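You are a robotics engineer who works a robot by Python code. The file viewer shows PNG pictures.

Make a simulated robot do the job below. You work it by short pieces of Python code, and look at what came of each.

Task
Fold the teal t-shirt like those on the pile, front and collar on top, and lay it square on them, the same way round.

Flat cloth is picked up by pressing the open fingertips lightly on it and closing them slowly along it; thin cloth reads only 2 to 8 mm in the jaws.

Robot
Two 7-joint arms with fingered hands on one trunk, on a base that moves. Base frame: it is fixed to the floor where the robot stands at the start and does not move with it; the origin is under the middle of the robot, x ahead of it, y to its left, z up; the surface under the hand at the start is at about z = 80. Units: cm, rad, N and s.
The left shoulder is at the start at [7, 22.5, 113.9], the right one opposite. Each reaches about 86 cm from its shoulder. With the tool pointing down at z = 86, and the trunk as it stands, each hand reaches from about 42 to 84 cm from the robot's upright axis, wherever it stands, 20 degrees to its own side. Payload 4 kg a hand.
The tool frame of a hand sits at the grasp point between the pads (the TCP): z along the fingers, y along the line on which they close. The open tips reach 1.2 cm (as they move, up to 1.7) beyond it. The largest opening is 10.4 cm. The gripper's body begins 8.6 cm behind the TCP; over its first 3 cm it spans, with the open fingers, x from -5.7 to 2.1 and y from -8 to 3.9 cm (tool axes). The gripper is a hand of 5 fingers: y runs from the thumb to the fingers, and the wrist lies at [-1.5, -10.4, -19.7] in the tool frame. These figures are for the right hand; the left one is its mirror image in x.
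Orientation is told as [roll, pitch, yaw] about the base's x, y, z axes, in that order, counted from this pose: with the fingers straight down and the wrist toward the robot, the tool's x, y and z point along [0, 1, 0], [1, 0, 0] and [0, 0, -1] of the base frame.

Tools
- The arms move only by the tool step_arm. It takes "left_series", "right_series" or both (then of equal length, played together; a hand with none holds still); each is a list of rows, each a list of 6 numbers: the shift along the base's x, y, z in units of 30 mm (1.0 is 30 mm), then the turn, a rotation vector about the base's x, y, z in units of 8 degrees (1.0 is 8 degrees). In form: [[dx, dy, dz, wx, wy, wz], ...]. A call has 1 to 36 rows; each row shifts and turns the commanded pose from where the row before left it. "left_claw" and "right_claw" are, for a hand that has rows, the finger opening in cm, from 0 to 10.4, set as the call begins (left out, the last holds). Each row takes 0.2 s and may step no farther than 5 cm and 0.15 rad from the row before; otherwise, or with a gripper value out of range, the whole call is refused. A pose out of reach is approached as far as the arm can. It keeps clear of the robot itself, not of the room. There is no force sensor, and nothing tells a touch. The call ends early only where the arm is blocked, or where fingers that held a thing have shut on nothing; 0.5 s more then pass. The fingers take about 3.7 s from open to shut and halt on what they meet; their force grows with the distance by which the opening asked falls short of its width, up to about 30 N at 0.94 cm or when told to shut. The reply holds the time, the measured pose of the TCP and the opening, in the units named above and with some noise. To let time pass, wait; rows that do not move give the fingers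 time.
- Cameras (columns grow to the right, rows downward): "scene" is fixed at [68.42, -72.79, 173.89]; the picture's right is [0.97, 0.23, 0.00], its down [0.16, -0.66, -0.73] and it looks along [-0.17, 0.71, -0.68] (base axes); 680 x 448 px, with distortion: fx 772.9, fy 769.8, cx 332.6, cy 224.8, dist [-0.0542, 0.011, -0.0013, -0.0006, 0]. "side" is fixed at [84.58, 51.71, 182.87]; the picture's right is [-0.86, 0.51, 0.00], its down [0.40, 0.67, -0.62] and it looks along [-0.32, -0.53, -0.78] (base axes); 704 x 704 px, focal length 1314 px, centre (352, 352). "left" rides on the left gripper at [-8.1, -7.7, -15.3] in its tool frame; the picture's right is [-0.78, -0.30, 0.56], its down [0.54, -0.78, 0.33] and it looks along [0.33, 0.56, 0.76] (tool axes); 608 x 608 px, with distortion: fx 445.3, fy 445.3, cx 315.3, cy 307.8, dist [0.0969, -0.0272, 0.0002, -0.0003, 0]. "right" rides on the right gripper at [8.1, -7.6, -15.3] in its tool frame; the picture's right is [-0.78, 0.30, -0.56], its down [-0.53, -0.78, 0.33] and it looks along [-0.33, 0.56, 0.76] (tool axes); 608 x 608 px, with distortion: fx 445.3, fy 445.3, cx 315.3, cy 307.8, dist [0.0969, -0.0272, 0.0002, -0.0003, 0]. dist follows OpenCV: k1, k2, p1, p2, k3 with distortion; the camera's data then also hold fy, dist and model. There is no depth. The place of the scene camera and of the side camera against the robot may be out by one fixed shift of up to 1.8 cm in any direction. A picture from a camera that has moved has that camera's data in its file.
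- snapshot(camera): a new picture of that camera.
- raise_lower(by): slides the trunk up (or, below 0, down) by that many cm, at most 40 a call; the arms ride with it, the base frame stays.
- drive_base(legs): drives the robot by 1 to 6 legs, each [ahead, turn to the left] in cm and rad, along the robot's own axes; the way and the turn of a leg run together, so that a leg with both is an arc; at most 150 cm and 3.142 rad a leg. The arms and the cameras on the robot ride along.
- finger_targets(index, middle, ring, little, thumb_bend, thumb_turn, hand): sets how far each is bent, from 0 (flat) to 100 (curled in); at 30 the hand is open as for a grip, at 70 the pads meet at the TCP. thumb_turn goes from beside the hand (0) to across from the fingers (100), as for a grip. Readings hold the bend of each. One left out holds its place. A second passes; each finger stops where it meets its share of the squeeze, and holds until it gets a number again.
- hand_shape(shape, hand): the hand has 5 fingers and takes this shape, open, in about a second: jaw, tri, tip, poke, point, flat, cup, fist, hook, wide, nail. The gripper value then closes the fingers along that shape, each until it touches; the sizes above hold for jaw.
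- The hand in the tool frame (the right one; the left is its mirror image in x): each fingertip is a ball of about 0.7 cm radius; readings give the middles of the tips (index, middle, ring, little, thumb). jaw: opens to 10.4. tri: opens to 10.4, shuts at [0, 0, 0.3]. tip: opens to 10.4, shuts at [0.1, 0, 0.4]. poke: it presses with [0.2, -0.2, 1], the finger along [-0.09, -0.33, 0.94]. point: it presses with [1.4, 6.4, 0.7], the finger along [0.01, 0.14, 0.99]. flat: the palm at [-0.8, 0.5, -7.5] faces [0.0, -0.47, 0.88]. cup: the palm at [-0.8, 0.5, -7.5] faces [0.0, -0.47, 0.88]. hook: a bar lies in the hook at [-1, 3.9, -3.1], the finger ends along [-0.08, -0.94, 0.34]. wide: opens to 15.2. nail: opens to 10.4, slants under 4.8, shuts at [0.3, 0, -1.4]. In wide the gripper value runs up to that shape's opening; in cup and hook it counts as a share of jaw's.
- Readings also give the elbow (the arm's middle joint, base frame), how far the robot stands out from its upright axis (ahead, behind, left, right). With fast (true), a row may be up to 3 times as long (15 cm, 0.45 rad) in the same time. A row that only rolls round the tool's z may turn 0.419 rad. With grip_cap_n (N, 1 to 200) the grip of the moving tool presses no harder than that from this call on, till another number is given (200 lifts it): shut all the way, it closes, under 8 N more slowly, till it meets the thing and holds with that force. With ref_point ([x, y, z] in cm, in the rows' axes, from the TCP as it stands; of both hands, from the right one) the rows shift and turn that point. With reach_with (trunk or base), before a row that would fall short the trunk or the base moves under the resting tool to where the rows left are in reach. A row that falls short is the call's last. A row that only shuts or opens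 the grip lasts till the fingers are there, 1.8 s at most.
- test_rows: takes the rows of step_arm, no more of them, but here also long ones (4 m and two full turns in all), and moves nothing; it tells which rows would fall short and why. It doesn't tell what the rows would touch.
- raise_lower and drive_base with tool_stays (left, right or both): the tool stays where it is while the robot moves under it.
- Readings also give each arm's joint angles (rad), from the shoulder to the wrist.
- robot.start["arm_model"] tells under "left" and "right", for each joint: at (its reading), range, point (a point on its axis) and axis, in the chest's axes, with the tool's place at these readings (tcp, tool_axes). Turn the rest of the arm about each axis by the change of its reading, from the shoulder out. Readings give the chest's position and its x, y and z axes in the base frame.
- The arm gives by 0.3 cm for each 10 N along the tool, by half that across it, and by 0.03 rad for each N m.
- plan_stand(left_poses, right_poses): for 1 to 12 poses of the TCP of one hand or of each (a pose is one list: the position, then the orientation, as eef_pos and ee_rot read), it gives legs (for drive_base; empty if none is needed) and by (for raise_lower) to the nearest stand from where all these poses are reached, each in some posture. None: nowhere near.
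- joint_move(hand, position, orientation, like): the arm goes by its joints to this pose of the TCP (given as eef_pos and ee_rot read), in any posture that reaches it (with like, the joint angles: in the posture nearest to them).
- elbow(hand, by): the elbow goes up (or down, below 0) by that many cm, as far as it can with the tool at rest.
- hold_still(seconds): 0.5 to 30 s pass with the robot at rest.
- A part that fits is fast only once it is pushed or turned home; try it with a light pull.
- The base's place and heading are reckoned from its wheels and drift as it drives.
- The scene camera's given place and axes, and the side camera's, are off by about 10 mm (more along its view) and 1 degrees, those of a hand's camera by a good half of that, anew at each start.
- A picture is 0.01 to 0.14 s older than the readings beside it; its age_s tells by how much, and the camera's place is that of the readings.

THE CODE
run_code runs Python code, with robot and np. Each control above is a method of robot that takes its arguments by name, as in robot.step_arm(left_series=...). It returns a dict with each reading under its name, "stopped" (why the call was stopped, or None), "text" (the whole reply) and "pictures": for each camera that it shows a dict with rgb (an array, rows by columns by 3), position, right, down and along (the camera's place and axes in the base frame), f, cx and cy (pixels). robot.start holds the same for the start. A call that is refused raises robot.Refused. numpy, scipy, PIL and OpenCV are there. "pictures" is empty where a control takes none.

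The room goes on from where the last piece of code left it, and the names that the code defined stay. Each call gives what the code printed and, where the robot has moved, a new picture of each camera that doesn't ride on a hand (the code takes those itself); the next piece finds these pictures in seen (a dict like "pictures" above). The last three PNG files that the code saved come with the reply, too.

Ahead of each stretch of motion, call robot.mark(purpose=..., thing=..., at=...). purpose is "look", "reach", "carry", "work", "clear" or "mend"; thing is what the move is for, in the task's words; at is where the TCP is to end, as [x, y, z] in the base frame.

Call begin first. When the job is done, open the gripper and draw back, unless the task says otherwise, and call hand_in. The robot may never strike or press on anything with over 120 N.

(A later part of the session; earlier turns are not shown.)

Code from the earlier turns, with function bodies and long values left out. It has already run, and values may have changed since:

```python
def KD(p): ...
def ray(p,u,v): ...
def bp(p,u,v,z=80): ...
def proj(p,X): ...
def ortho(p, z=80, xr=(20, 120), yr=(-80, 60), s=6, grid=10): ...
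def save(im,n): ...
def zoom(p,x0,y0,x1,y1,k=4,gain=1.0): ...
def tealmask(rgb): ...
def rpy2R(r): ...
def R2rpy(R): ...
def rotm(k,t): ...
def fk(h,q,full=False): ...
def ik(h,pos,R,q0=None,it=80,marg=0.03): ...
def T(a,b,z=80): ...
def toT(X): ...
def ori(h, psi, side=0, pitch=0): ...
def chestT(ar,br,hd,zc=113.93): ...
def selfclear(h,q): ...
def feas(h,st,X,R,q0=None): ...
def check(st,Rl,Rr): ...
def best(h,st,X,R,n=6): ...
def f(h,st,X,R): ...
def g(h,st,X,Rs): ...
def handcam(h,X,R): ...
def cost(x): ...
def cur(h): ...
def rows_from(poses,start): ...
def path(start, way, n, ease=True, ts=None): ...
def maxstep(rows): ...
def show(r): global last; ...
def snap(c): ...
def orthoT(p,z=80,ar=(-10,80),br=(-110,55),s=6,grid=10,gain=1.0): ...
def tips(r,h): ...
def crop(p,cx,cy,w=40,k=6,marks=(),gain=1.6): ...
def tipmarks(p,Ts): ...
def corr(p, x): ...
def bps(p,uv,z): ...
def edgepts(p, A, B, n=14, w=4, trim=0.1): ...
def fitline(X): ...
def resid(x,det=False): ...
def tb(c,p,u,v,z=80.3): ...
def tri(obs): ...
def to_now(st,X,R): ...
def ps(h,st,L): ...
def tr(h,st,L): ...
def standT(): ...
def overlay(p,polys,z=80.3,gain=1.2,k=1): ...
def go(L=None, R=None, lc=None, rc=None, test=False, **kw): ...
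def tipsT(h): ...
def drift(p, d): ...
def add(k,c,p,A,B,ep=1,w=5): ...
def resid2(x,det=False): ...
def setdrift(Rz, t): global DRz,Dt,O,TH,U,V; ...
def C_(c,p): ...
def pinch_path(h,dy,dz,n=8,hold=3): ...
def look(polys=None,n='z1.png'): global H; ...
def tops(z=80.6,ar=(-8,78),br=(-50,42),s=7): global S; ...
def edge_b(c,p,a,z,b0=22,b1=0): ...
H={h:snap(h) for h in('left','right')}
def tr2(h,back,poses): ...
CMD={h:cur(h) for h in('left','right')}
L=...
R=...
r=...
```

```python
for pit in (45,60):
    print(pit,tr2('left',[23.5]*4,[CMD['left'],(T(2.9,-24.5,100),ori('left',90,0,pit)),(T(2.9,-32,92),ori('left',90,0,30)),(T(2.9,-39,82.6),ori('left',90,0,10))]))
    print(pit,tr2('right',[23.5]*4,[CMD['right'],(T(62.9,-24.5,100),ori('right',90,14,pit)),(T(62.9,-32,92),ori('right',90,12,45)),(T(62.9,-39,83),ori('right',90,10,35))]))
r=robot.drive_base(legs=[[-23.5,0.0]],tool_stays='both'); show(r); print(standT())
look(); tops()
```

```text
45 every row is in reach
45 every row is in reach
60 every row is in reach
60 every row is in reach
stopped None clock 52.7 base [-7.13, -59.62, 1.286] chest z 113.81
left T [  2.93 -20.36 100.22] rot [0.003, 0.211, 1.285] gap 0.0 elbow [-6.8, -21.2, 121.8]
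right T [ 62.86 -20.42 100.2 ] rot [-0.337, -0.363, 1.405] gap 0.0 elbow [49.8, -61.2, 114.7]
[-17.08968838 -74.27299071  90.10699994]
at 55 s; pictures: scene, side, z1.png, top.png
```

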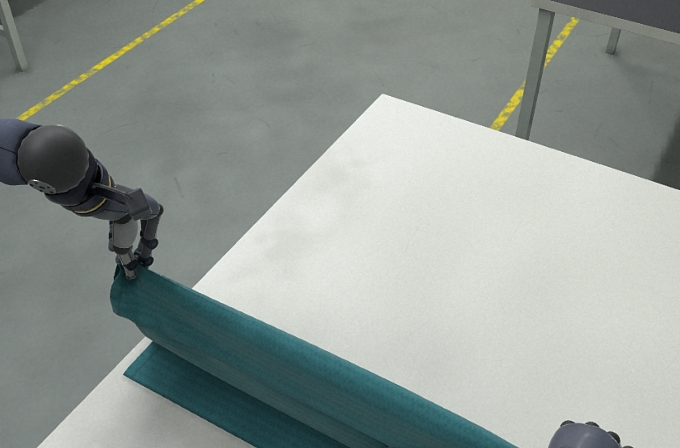

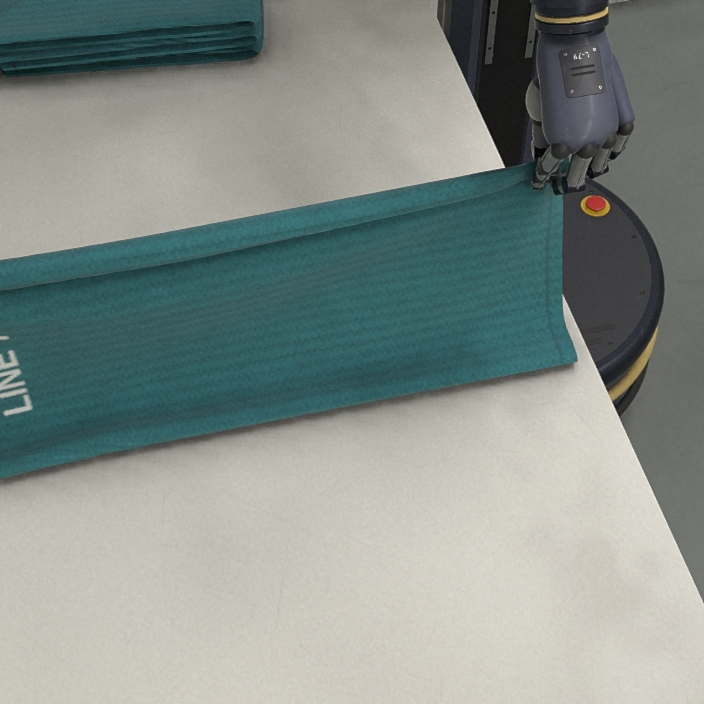

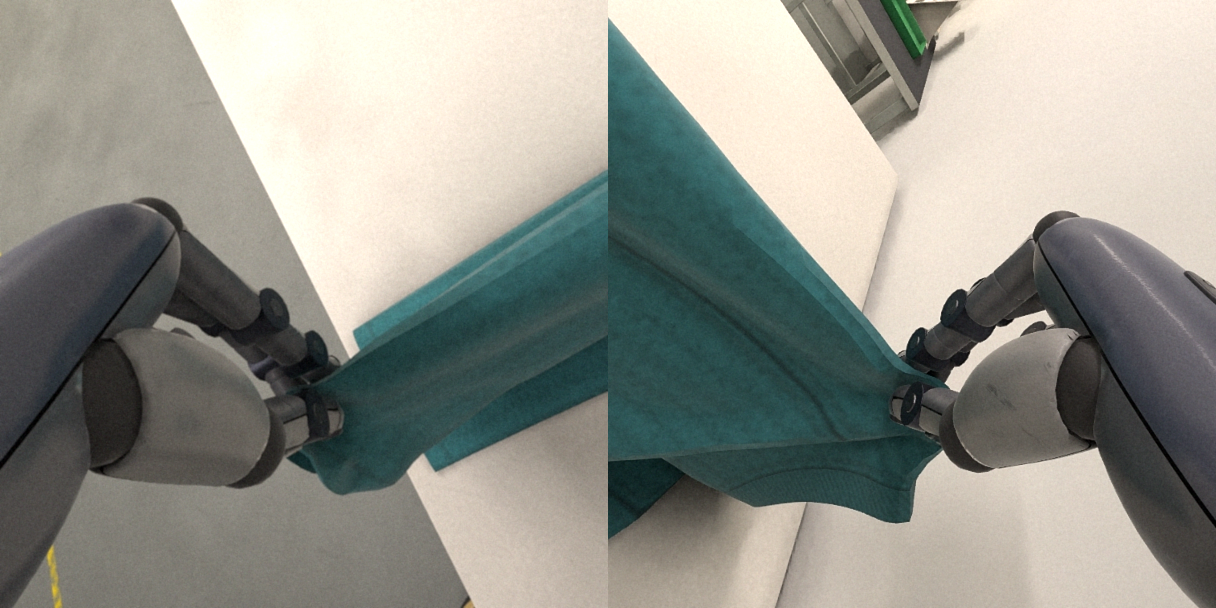

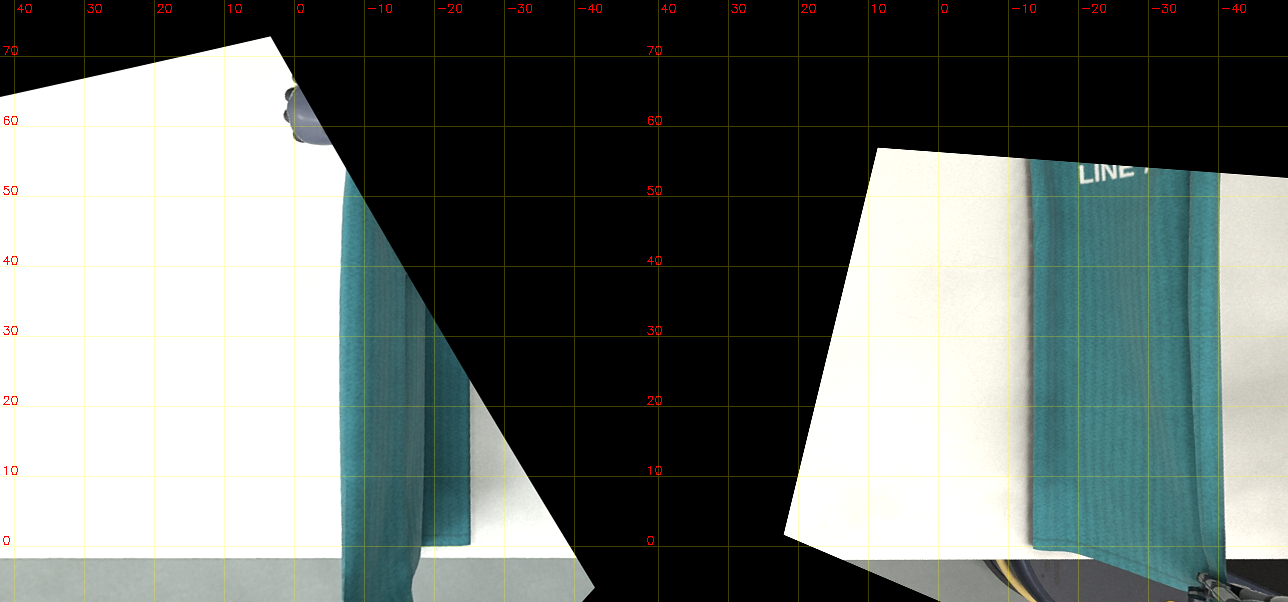

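```python
CMD={h:cur(h) for h in('left','right')}
L=path(CMD['left'],[(T(2.9,-25,98.3),ori('left',90,0,58))],12)
R=path(CMD['right'],[(T(62.9,-25,98.3),ori('right',90,12,60))],12)
if go(L,R,test=True):
    r=go(L,R); look(); tops()
    print([edge_b('side',S['side'],a,80.9,-5,-20) for a in (2,10,20,30,40,50)])
```

```text
steps [(12, (np.float64(0.52), np.float64(0.127))), (12, (np.float64(0.52), np.float64(0.07)))]
steps [(12, (np.float64(0.52), np.float64(0.127))), (12, (np.float64(0.52), np.float64(0.07)))]
stopped None clock 60.8 base [-7.13, -59.61, 1.286] chest z 113.74
left T [  2.97 -25.09  98.35] rot [0.002, -1.009, 1.278] gap 0.0 elbow [-5.8, -21.2, 108.8]
right T [ 62.8  -24.98  98.32] rot [-0.403, -1.014, 1.627] gap 0.0 elbow [47.4, -59.5, 101.1]
left meas-cmd [ 0.07 -0.09  0.05] bend [67.0, 69.0, 72.0, 72.0, 70.0, 100.0]
right meas-cmd [-0.1   0.02  0.02] bend [67.0, 68.0, 72.0, 72.0, 69.0, 100.0]
[np.float64(-12.6), np.float64(-12.85), np.float64(-13.3), np.float64(-13.5), np.float64(-13.6), np.float64(-13.4)]
at 62 s; pictures: scene, side, z1.png, top.png
```

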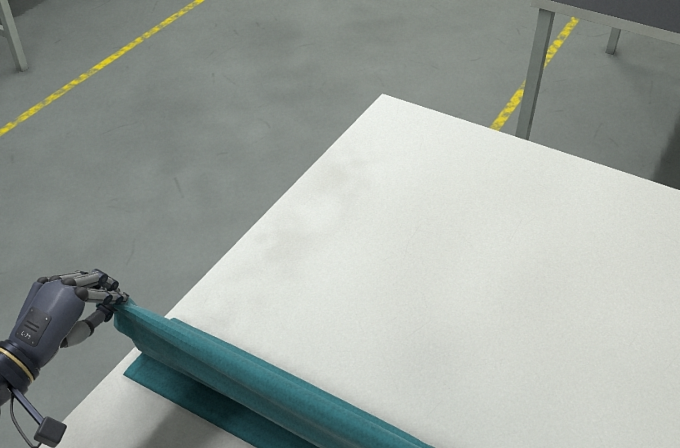

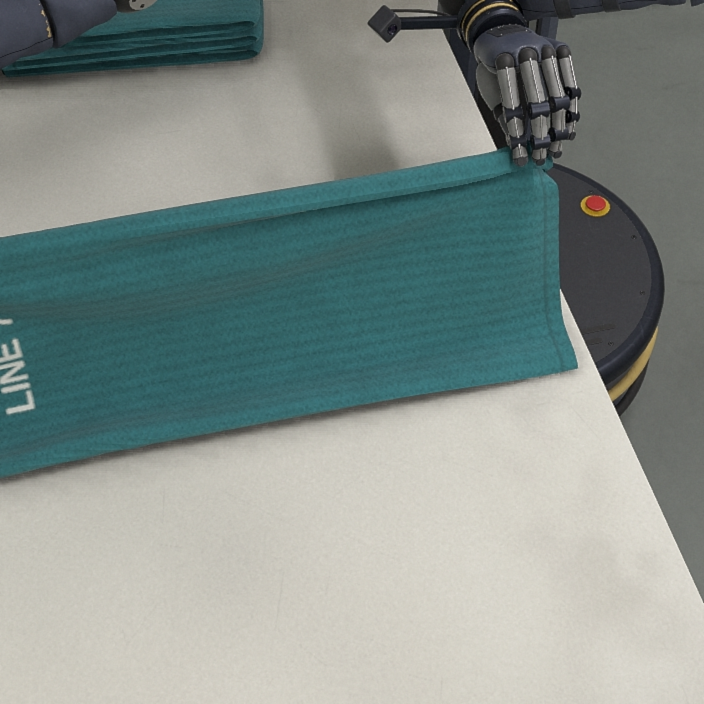

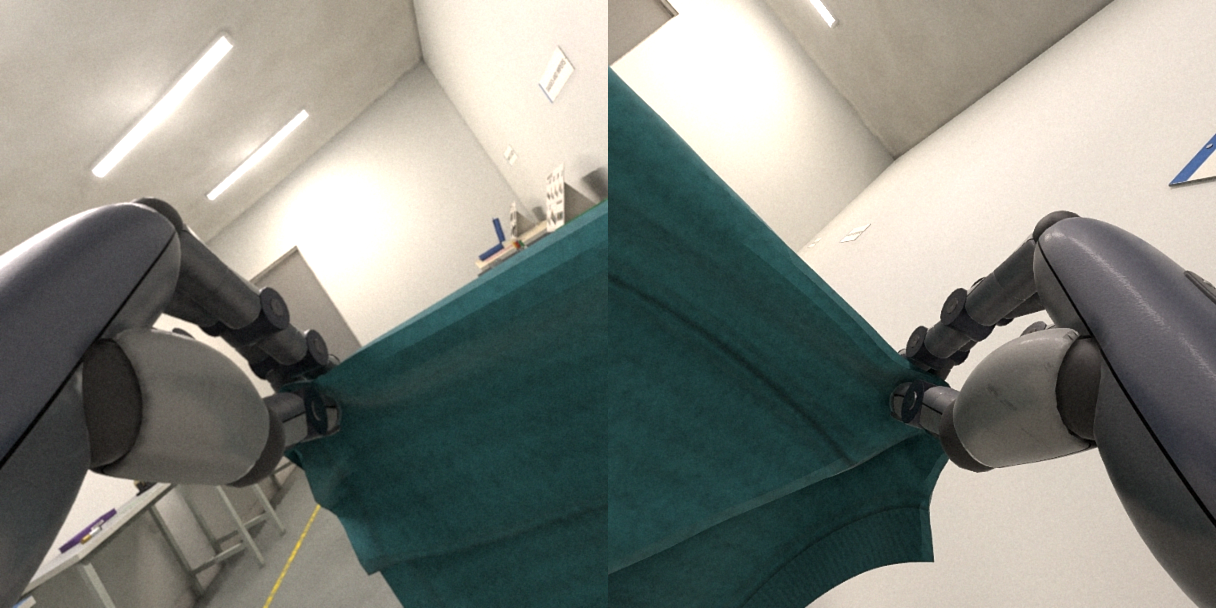

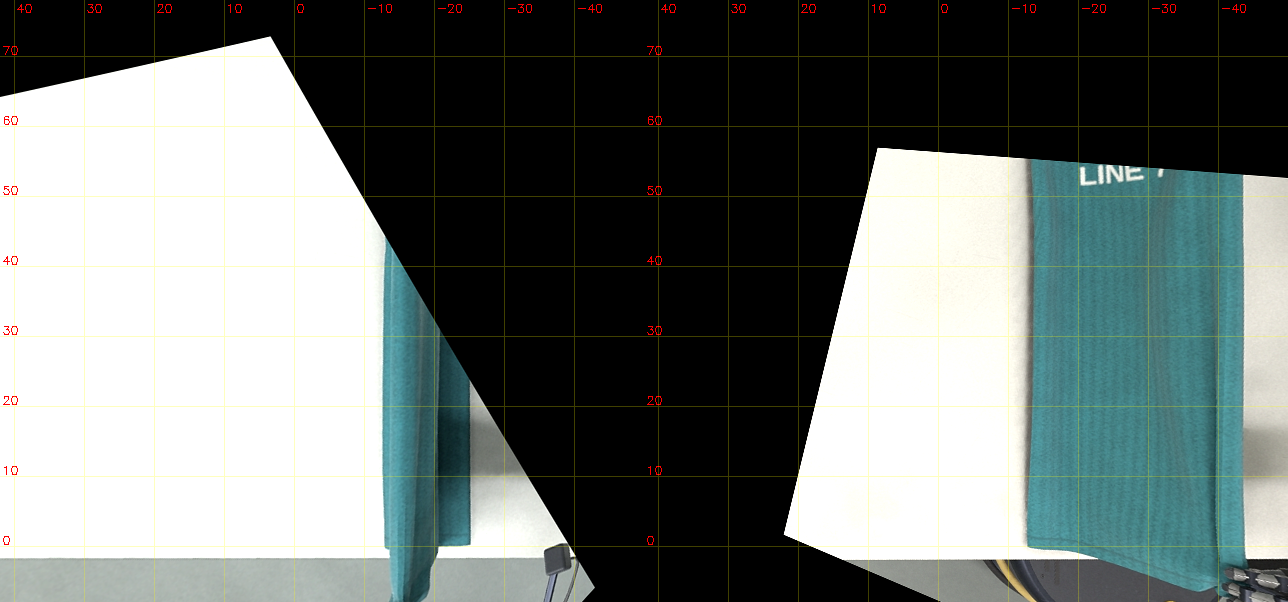

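```python
L=path(CMD['left'],[(T(2.9,-31.2,93.8),ori('left',90,0,35)),(T(2.9,-35.8,88),ori('left',90,0,21)),(T(2.9,-39.0,82.9),ori('left',90,0,11))],15)
R=path(CMD['right'],[(T(62.9,-31,93.8),ori('right',90,10,50)),(T(62.9,-35.6,88),ori('right',90,9,41)),(T(62.9,-38.8,83.2),ori('right',90,8,33))],15)
if go(L,R,test=True):
    r=go(L,R); look(); tops(81,(-8,78),(-70,10))
    print([edge_b('side',S['side'],a,80.9,-5,-20) for a in (2,10,20,30,40,50)])
    print([edge_b('side',S['side'],a,81.3,-50,-30) for a in (2,10,20,30,40,50)])
```

```text
steps [(15, (np.float64(2.13), np.float64(0.069))), (15, (np.float64(1.74), np.float64(0.038)))]
left hand would fall short: row 8, 9, 10, 11, 12, 13, 14, 15 (row 8: the arm would meet the robot's body; short by 1.2 cm and 0.052 rad; the last pose is in reach with the trunk moved by -10.0 cm; with reach_with the robot looks for a place from which the rows are in reach)
left fingertips at the last pose, as now bent (base frame): [[22.9, -31.1, 82.5], [21.3, -30.5, 82.5], [19.3, -30.7, 82.8], [17.8, -30.3, 84.1], [21.7, -32.2, 82.4]]
right fingertips at the last pose, as now bent (base frame): [[79.1, -47.4, 83.0], [80.4, -47.6, 83.2], [82.1, -49.0, 83.6], [83.4, -49.9, 85.0], [79.4, -48.8, 82.5]]
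at 62 s; pictures: scene, side
```

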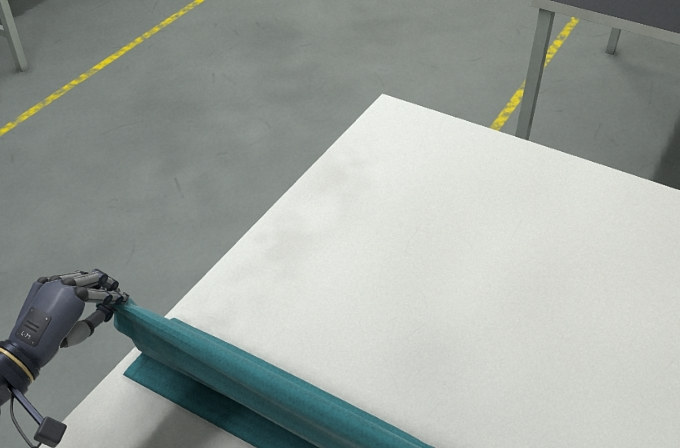

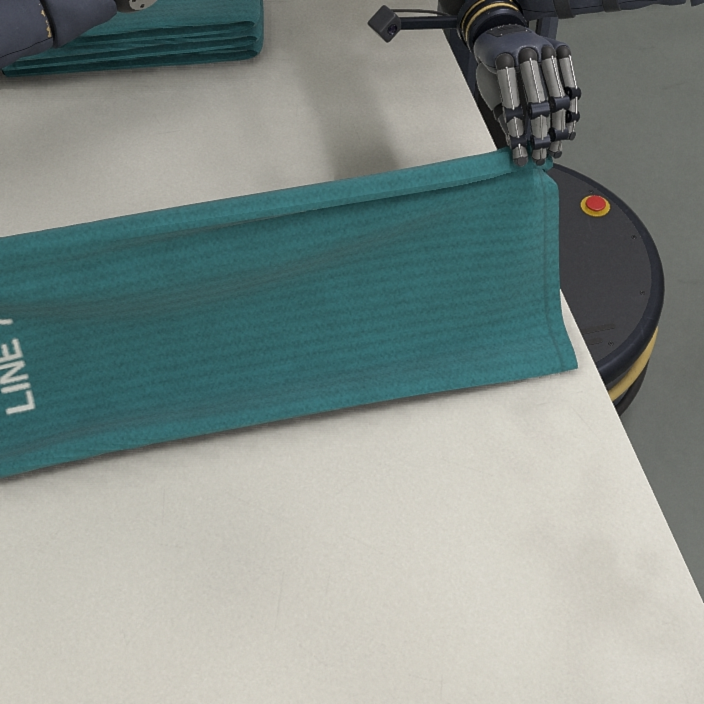

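```python
for p1,p2,p3 in ((30,15,9),(26,11,6),(22,7,2),(18,3,-2)):
    L=path(CMD['left'],[(T(2.9,-31.2,93.8),ori('left',90,0,p1)),(T(2.9,-35.8,88),ori('left',90,0,p2)),(T(2.9,-39.0,82.9),ori('left',90,0,p3))],15)
    ok=robot.test_rows(left_series=rows_from(L,CMD['left']))['text'].startswith('every')
    print(p1,ok)
    if ok: break
if ok and go(L,R,test=True):
    r=go(L,R); look(); tops(81,(-8,78),(-70,10))
    print([edge_b('side',S['side'],a,80.9,-5,-20) for a in (2,10,20,30,40,50)])
    print([edge_b('side',S['side'],a,81.3,-50,-30) for a in (2,10,20,30,40,50)])
```

```text
30 True
steps [(15, (np.float64(2.2), np.float64(0.078))), (15, (np.float64(1.74), np.float64(0.038)))]
steps [(15, (np.float64(2.2), np.float64(0.078))), (15, (np.float64(1.74), np.float64(0.038)))]
stopped None clock 65.3 base [-7.13, -59.61, 1.286] chest z 113.9
left T [  2.91 -38.99  82.96] rot [-0.003, -0.164, 1.286] gap 0.0 elbow [-7.8, -25.4, 96.7]
right T [ 62.88 -38.91  83.24] rot [-0.162, -0.576, 1.368] gap 0.0 elbow [43.0, -69.0, 96.2]
left meas-cmd [0.01 0.01 0.06] bend [68.0, 70.0, 72.0, 72.0, 70.0, 100.0]
right meas-cmd [-0.02 -0.11  0.04] bend [68.0, 69.0, 72.0, 72.0, 69.0, 100.0]
[np.float64(-16.35), np.float64(-15.95), np.float64(-15.5), np.float64(-15.15), np.float64(-15.05), np.float64(-14.55)]
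[np.float64(-40.5), np.float64(-41.85), np.float64(-41.6), np.float64(-41.6), np.float64(-41.65), np.float64(-41.55)]
at 65 s; pictures: scene, side, z1.png, top.png
```

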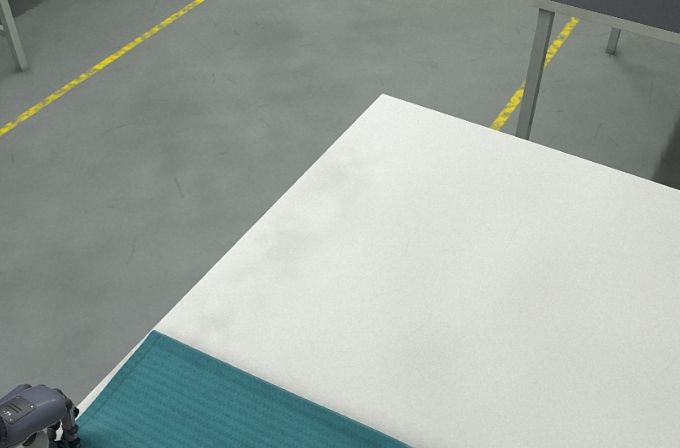

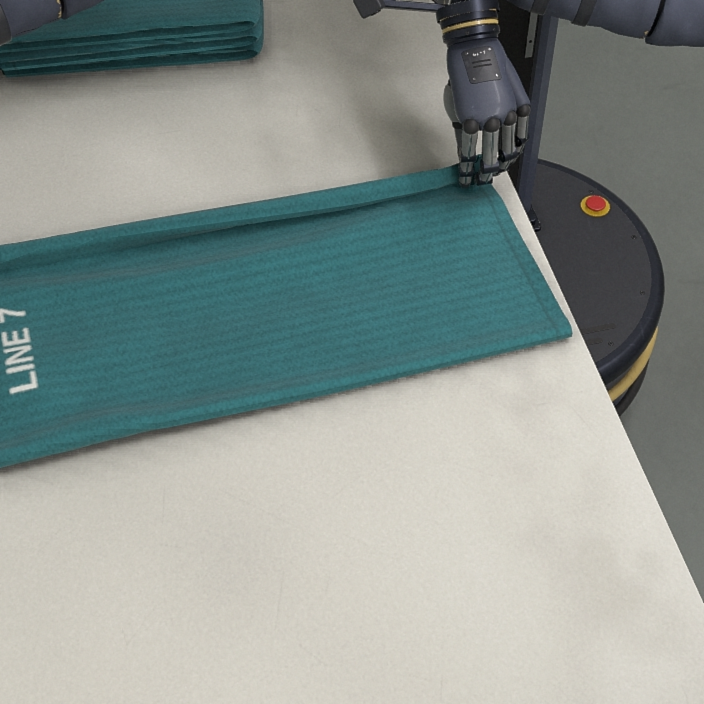

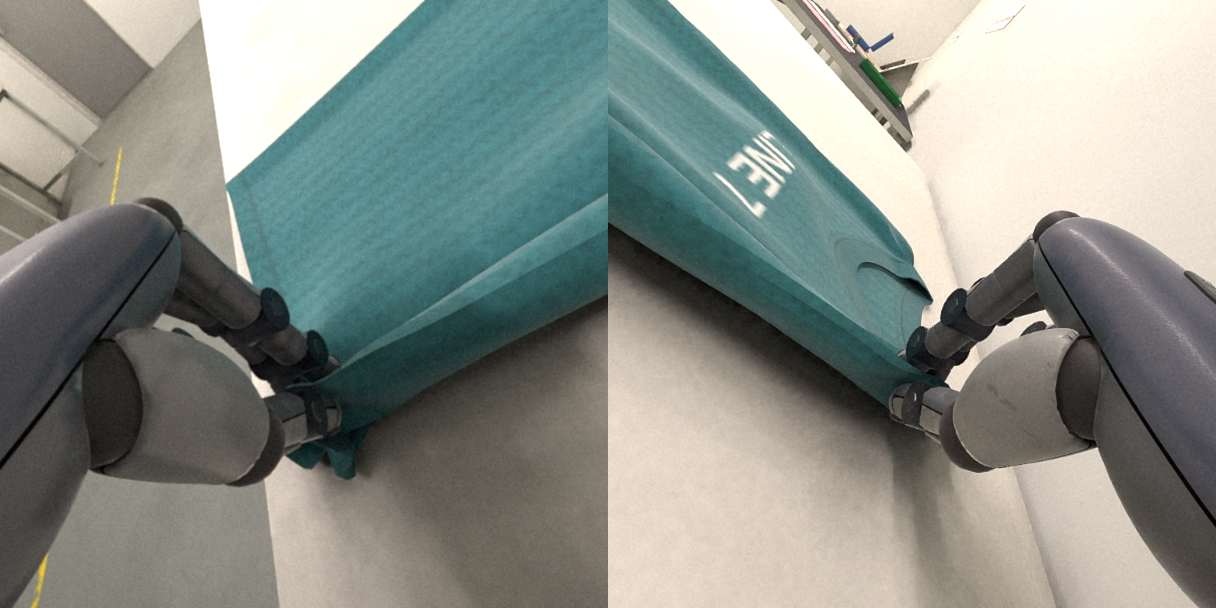

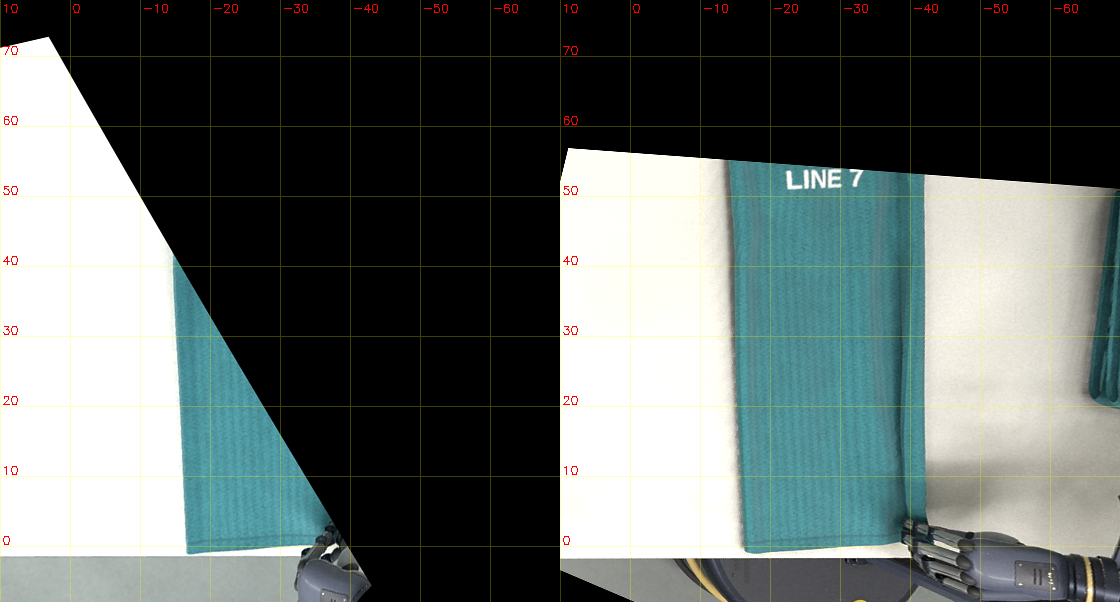

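```python
L=path(CMD['left'],[(T(2.9,-40.8,82.55),ori('left',90,0,2)),(T(2.9,-43.6,82.5),ori('left',90,0,-6)),(T(3.2,-44.3,88),ori('left',90,0,-9))],15,ts=[0,1.3,2.2,3.1])
R=path(CMD['right'],[(T(62.9,-40.8,82.9),ori('right',90,8,18)),(T(62.9,-44.2,82.6),ori('right',90,8,6)),(T(62,-45,88.5),ori('right',88,8,3))],15,ts=[0,1.3,2.2,3.1])
if go(L,R,test=True):
    robot.mark(purpose='clear',thing="the t-shirt, folded to a strip",at=T(62,-45,88.5).tolist())
    r=go(L,R,4.6,4.6); look(); tops(81,(-8,78),(-70,10))
    print([edge_b('side',S['side'],a,80.9,-5,-20) for a in (2,10,20,30,40,50)])
    print([edge_b('side',S['side'],a,81.3,-50,-30) for a in (2,10,20,30,40,50)])
```

```text
steps [(15, (np.float64(1.41), np.float64(0.04))), (15, (np.float64(1.52), np.float64(0.06)))]
steps [(15, (np.float64(1.41), np.float64(0.04))), (15, (np.float64(1.52), np.float64(0.06)))]
stopped None clock 68.9 base [-7.13, -59.61, 1.286] chest z 113.77
left T [  3.17 -44.29  88.05] rot [-0.002, 0.153, 1.283] gap 4.68 elbow [-5.6, -22.5, 104.8]
right T [ 62.   -45.08  88.52] rot [-0.138, -0.052, 1.255] gap 4.63 elbow [43.6, -75.4, 102.8]
left meas-cmd [-0.03  0.01  0.05] bend [52.0, 52.0, 52.0, 52.0, 51.0, 100.0]
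right meas-cmd [ 0.   -0.08  0.02] bend [52.0, 52.0, 53.0, 53.0, 52.0, 100.0]
[np.float64(-16.45), np.float64(-16.05), np.float64(-15.5), np.float64(-15.1), np.float64(-15.05), np.float64(-14.55)]
[np.float64(-44.1), np.float64(-42.9), np.float64(-42.4), np.float64(-42.1), np.float64(-41.85), np.float64(-41.45)]
at 69 s; pictures: scene, side, z1.png, top.png
```

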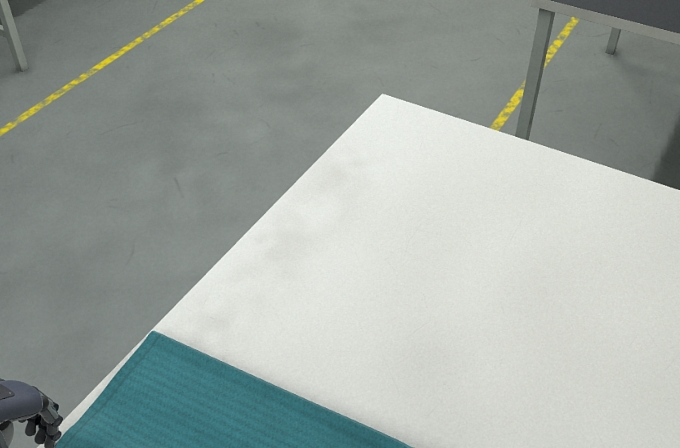

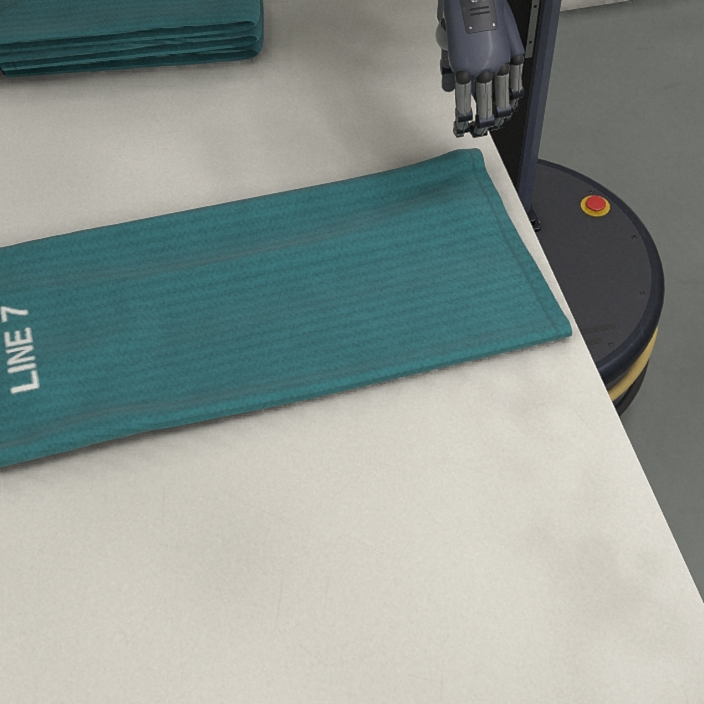

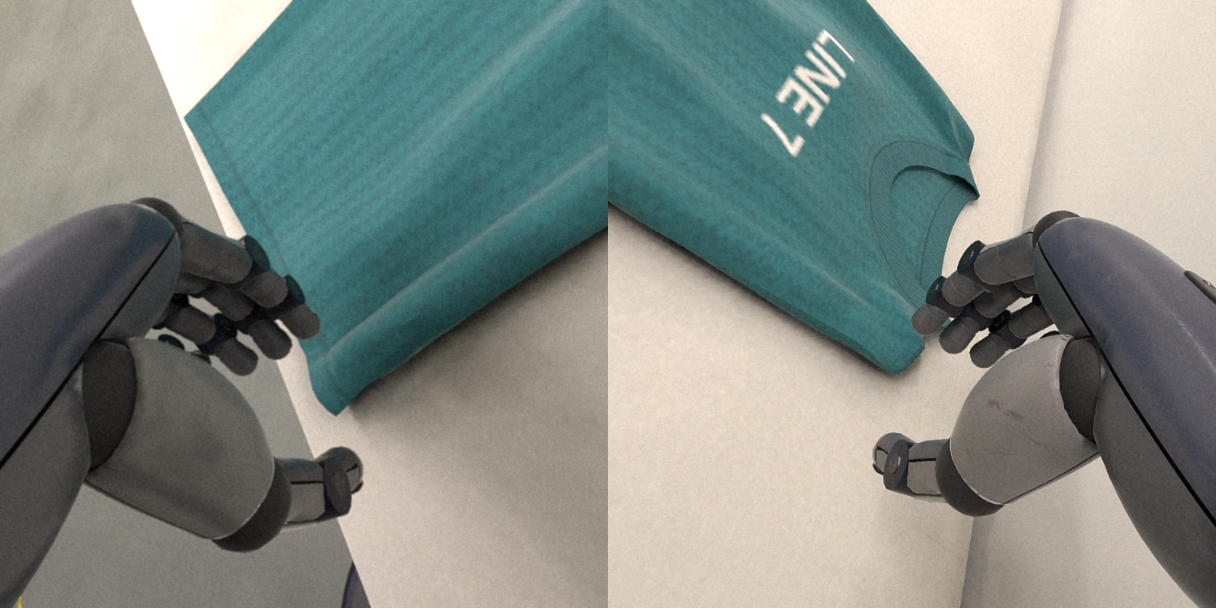

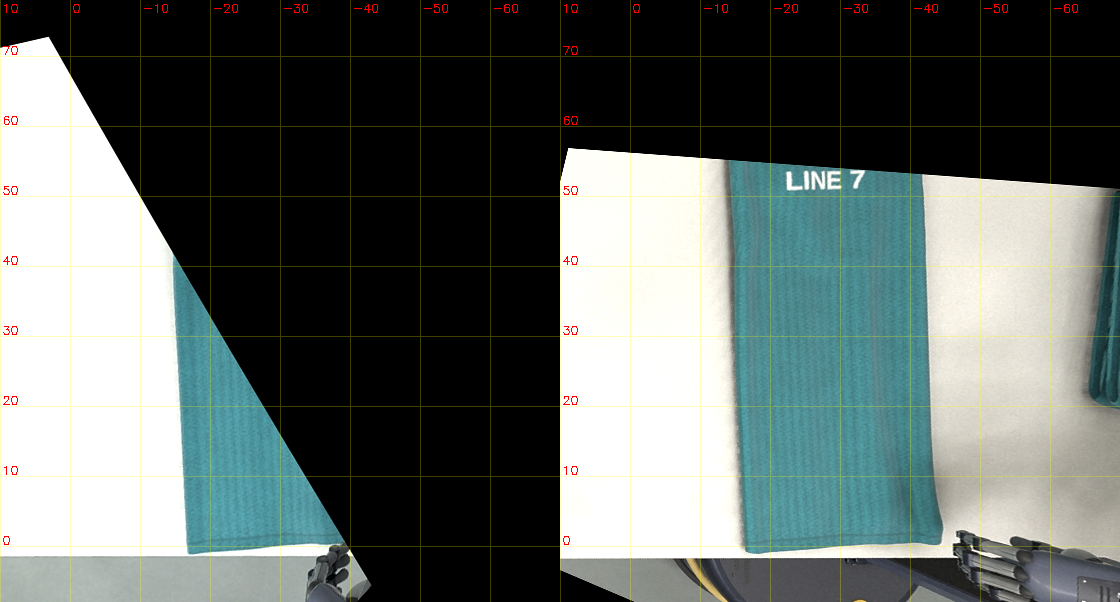

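```python
a=orthoT(C_('right',H['right']),81.2,(35,78),(-50,-8),14,5,1.4); b=orthoT(C_('left',H['left']),81.2,(-6,37),(-50,-8),14,5,1.4)
save(np.hstack([a,b]),'z1.png')
save(zoom(H['right'],130,0,430,400,3,1.6),'z2.png')
```

```text
at 69 s; pictures: z1.png, z2.png
```

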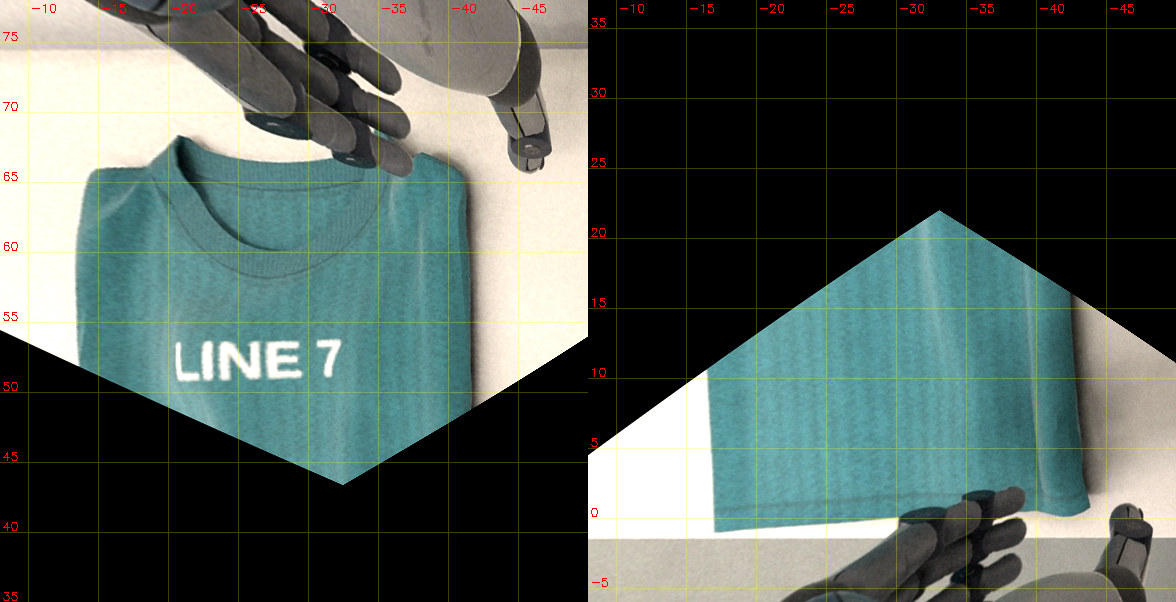

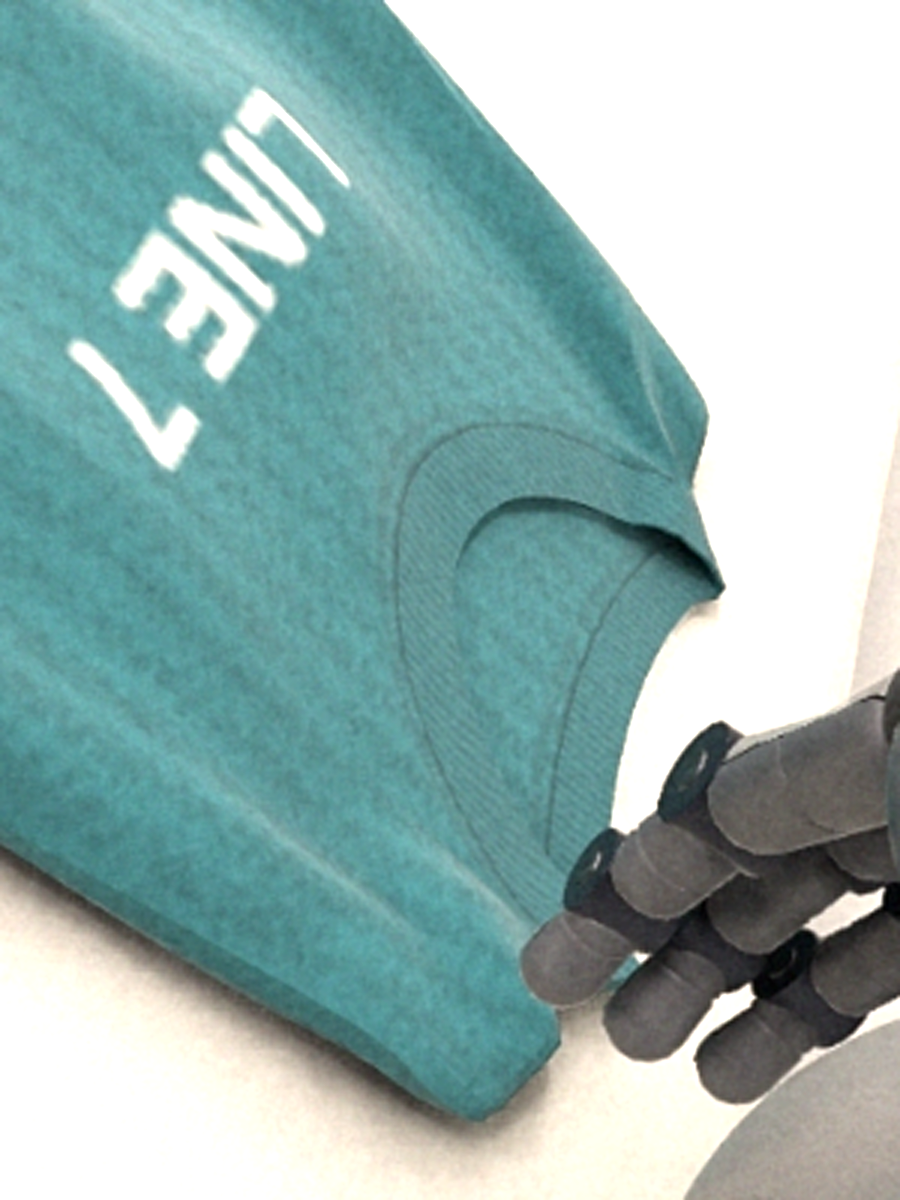

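```python
def trs(h,seq):
    poses=[to_now(st,X,R) for st,X,R in seq]
    rows=rows_from(poses,cur(h))
    t=robot.test_rows(**{h+'_series':rows})['text']
    return t.split('\n'+h+' fingertips')[0][:230]
s=standT(); print(s); a0,b0=s[:2]
GL=(32.9,-17.3); GR=(33.8,-39.5)
for th in (42,36,30):
    IL=(T(10,-33,93),ori('left',50)); IR=(T(37,-42,93),ori('right',25))
    sts=[(a0,b0,x) for x in np.linspace(s[2],th,4)]; sp=sts[-1]
    print(th,'L',trs('left',[(st,*IL) for st in sts]+[(sp,T(*GL,87),ori('left',4)),(sp,T(*GL,81.5),ori('left',4)),(sp,T(*GL,100),ori('left',4,0,10)),(sp,T(*GL,119),ori('left',4,0,20))]))
    print(th,'R',trs('right',[(st,*IR) for st in sts]+[(sp,T(*GR,87),ori('right',4)),(sp,T(*GR,81.5),ori('right',4)),(sp,T(*GR,100),ori('right',4,0,10)),(sp,T(*GR,119),ori('right',4,0,20))]))
```

```text
[-17.09251592 -74.26339878  90.10699994]
42 L every row is in reach
42 R right hand would fall short: row 5 (row 5: the arm would meet the other arm; short by 3.2 cm and 0.157 rad; another posture of the arm reaches the last pose; with reach_with the robot looks for a place from which the rows are in r
36 L every row is in reach
36 R right hand would fall short: row 4 (row 4: the arm would meet the other arm; short by 2.5 cm and 0.035 rad; another posture of the arm reaches the last pose; with reach_with the robot looks for a place from which the rows are in r
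30 L every row is in reach
30 R right hand would fall short: row 4, 6 (row 4: the arm would meet the other arm; short by 8.8 cm and 0.14 rad; another posture of the arm reaches the last pose; with reach_with the robot looks for a place from which the rows are in
at 69 s; pictures: scene, side
```

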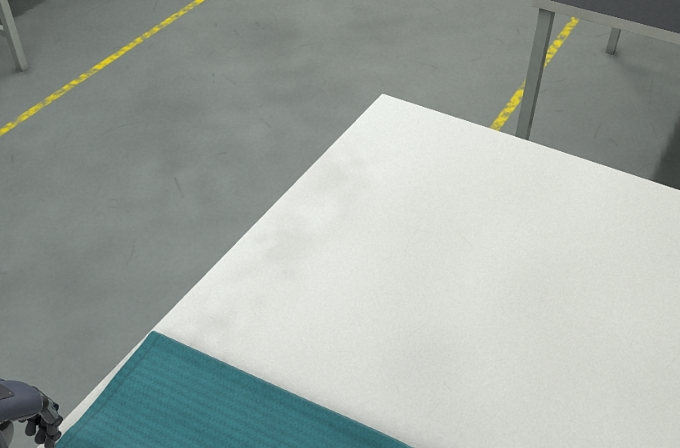

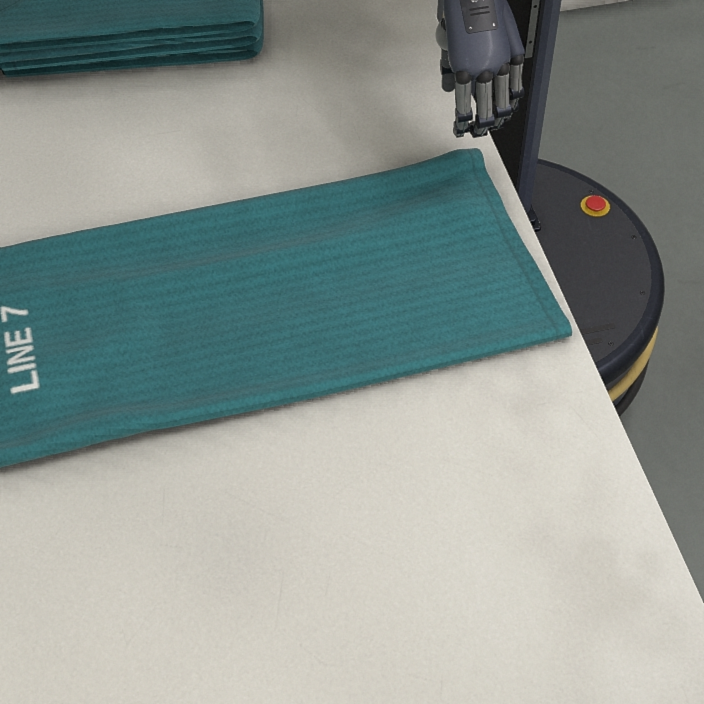

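```python
def trb(seq):
    a={}
    for i,h in enumerate(('left','right')):
        a[h+'_series']=rows_from([to_now(q[0],*q[1+i]) for q in seq],cur(h))
    t=robot.test_rows(**a)['text']
    return ' | '.join(l[:210] for l in t.split('\n') if 'fingertips' not in l)
for th in (42,36,30):
    IL=(T(10,-31,93),ori('left',50)); IR=(T(37,-42,93),ori('right',25))
    sts=[(a0,b0,x) for x in np.linspace(s[2],th,4)]; sp=sts[-1]
    seq=[(st,IL,IR) for st in sts]+[(sp,(T(*GL,z),ori('left',2,0,p)),(T(*GR,z),ori('right',2,0,p))) for z,p in ((87,0),(81.5,0),(100,10),(119,20))]
    print(th,trb(seq))
```

```text
42 every row is in reach
36 every row is in reach
30 every row is in reach
at 69 s; pictures: scene, side
```

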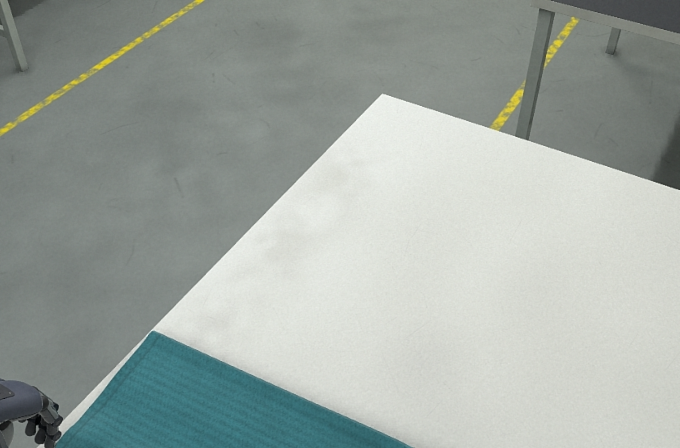

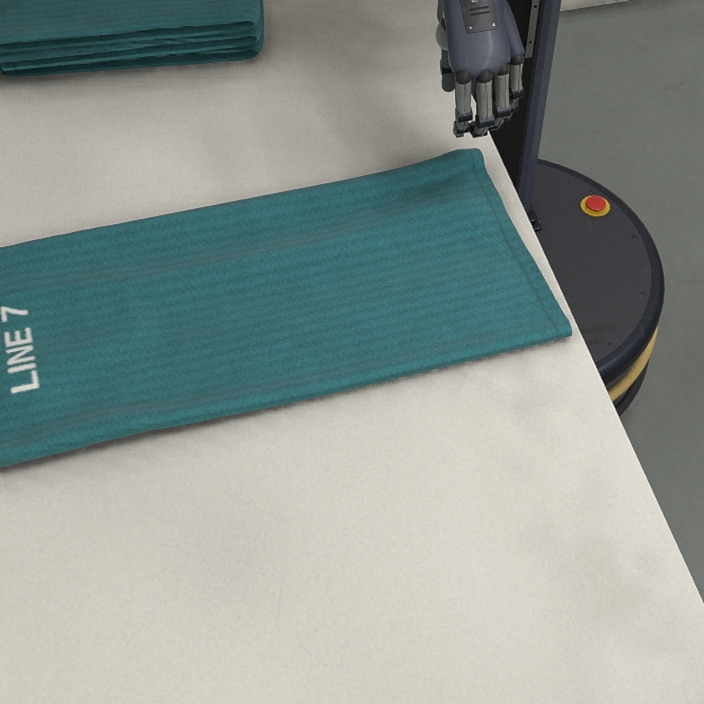

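```python
GL=(32.95,-18.6); GR=(33.7,-38.2)
RGL=lambda p=0,y=0: ori('left',-2+y,-5,p)
RGR=lambda p=0,y=0: ori('right',6+y,-5,p)
PA=np.radians(-5.7); pu=np.array([np.cos(PA),np.sin(PA)]); pv=np.array([-np.sin(PA),np.cos(PA)]); PF=np.array([18.2,-80.4])
HS=np.hypot(GL[0]-GR[0],GL[1]-GR[1])/2
def pair(c,ang,z,p):
    v_=np.array([-np.sin(np.radians(ang)),np.cos(np.radians(ang))]); c=np.array(c,float)
    return (T(*(c+HS*v_),z),RGL(p,ang-2.2)),(T(*(c-HS*v_),z),RGR(p,ang-2.2))
GC=(np.array(GL)+GR)/2
def after(st,leg):
    d,t=leg; h0=np.radians(st[2]); t=np.radians(t)
    if abs(t)<1e-6: return (st[0]+d*np.cos(h0),st[1]+d*np.sin(h0),st[2])
    return (st[0]+d/t*(np.sin(h0+t)-np.sin(h0)),st[1]-d/t*(np.cos(h0+t)-np.cos(h0)),np.degrees(h0+t))
for th in (36,):
    sp=(a0,b0,th); IL=(T(10,-31,93),ori('left',50)); IR=(T(37,-42,93),ori('right',25))
    seq=[((a0,b0,x),IL,IR) for x in (90,63,th)]+[(sp,*pair(GC,2.2,z,p)) for z,p in ((87,0),(81.5,0),(100,8),(119,20))]
    print(trb(seq))
    for leg in ((-7,-40),(-10,-40)):
        s2=after(sp,leg); print(s2)
        for pe in (35,45,55):
            seq2=[(s2,*pair(PF+pu*d,-5.7,z,p)) for d,z,p in ((38,121,30),(20,105,40),(8,92,pe),(2.3,87.5,pe),(-3,89,pe))]
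            print(leg,pe,trb(seq[2:]+seq2))
```

```text
every row is in reach
(np.float64(-23.685529922751762), np.float64(-76.15391512585202), np.float64(-3.999999999999999))
(-7, -40) 35 left hand would fall short: row 10 (row 10: joint 4 at its end (1 is at the shoulder); short by 2.4 cm and 0.0 rad; the last pose is in reach with the trunk moved by 5.0 cm; with reach_with the robot looks for  | right hand would fall short: row 10 (row 10: joint 4 at its end (1 is at the shoulder); short by 3.5 cm and 0.0 rad; the last pose is in reach with the trunk moved by 5.0 cm; with reach_with the robot looks for
(-7, -40) 45 right hand would fall short: row 10 (row 10: joint 4 at its end (1 is at the shoulder); short by 0.9 cm and 0.0 rad; the last pose is in reach with the trunk moved by 5.0 cm; with reach_with the robot looks for
(-7, -40) 55 every row is in reach
(np.float64(-26.5111073544251), np.float64(-76.96413641648859), np.float64(-3.999999999999999))
(-10, -40) 35 left hand would fall short: row 10 (row 10: joint 4 at its end (1 is at the shoulder); short by 0.6 cm and 0.0 rad; the last pose is in reach with the trunk moved by 5.0 cm; with reach_with the robot looks for  | right hand would fall short: row 10 (row 10: joint 4 at its end (1 is at the shoulder); short by 0.8 cm and 0.0 rad; the last pose is in reach with the trunk moved by 5.0 cm; with reach_with the robot looks for
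(-10, -40) 45 every row is in reach
(-10, -40) 55 every row is in reach
at 69 s; pictures: scene, side
```

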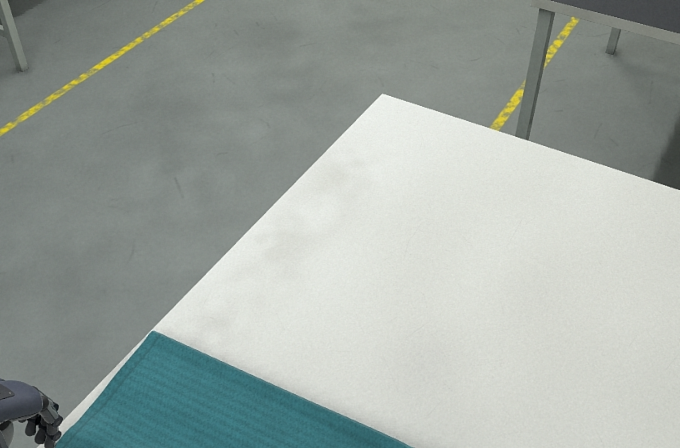

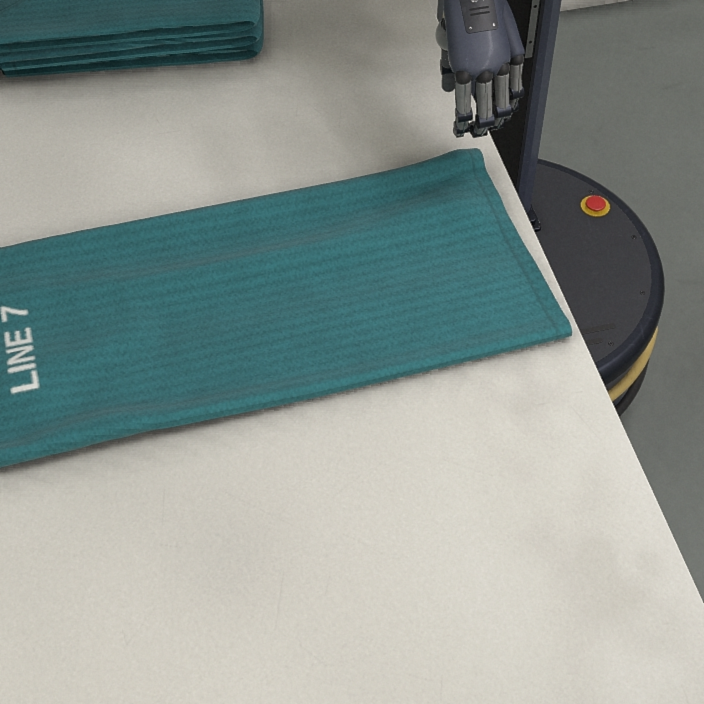

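```python
IL=(T(10,-32,92),ori('left',50)); IR=(T(38,-41,92),ori('right',25))
L=path(CMD['left'],[IL],11); R=path(CMD['right'],[IR],11)
if go(L,R,test=True):
    robot.mark(purpose='reach',thing="the t-shirt strip's two edges at mid-length",at=T(*GR,81.6).tolist())
    r=go(L,R,6.2,6.2)
    if r['stopped'] is None:
        r=robot.drive_base(legs=[[0.0,float(np.radians(36-standT()[2]))]],tool_stays='both'); show(r); print(standT())
    look(); tops(81.5,(-8,78),(-70,10))
```

```text
steps [(11, (np.float64(1.67), np.float64(0.082))), (11, (np.float64(2.8), np.float64(0.127)))]
steps [(11, (np.float64(1.67), np.float64(0.082))), (11, (np.float64(2.8), np.float64(0.127)))]
stopped None clock 71.6 base [-7.13, -59.62, 1.286] chest z 113.79
left T [  9.96 -31.99  92.11] rot [0.002, -0.005, 0.586] gap 6.03 elbow [-7.59, -19.6, 110.6]
right T [ 37.98 -41.13  92.03] rot [0.004, 0.0, 0.148] gap 6.06 elbow [42.8, -75.7, 101.5]
left meas-cmd [-0.04  0.01  0.11] bend [46.0, 46.0, 46.0, 46.0, 48.0, 99.0]
right meas-cmd [-0.02 -0.13  0.03] bend [46.0, 46.0, 46.0, 47.0, 48.0, 100.0]
stopped None clock 77.7 base [-6.78, -60.29, 0.643] chest z 113.78
left T [ 10.27 -32.14  92.05] rot [0.0, -0.002, 0.579] gap 6.03 elbow [0.7, -8.3, 110.6]
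right T [ 38.19 -41.45  92.  ] rot [-0.002, -0.002, 0.147] gap 6.06 elbow [42.9, -74.0, 126.4]
[-16.56452597 -74.81668588  53.26581371]
at 78 s; pictures: scene, side, z1.png, top.png
```

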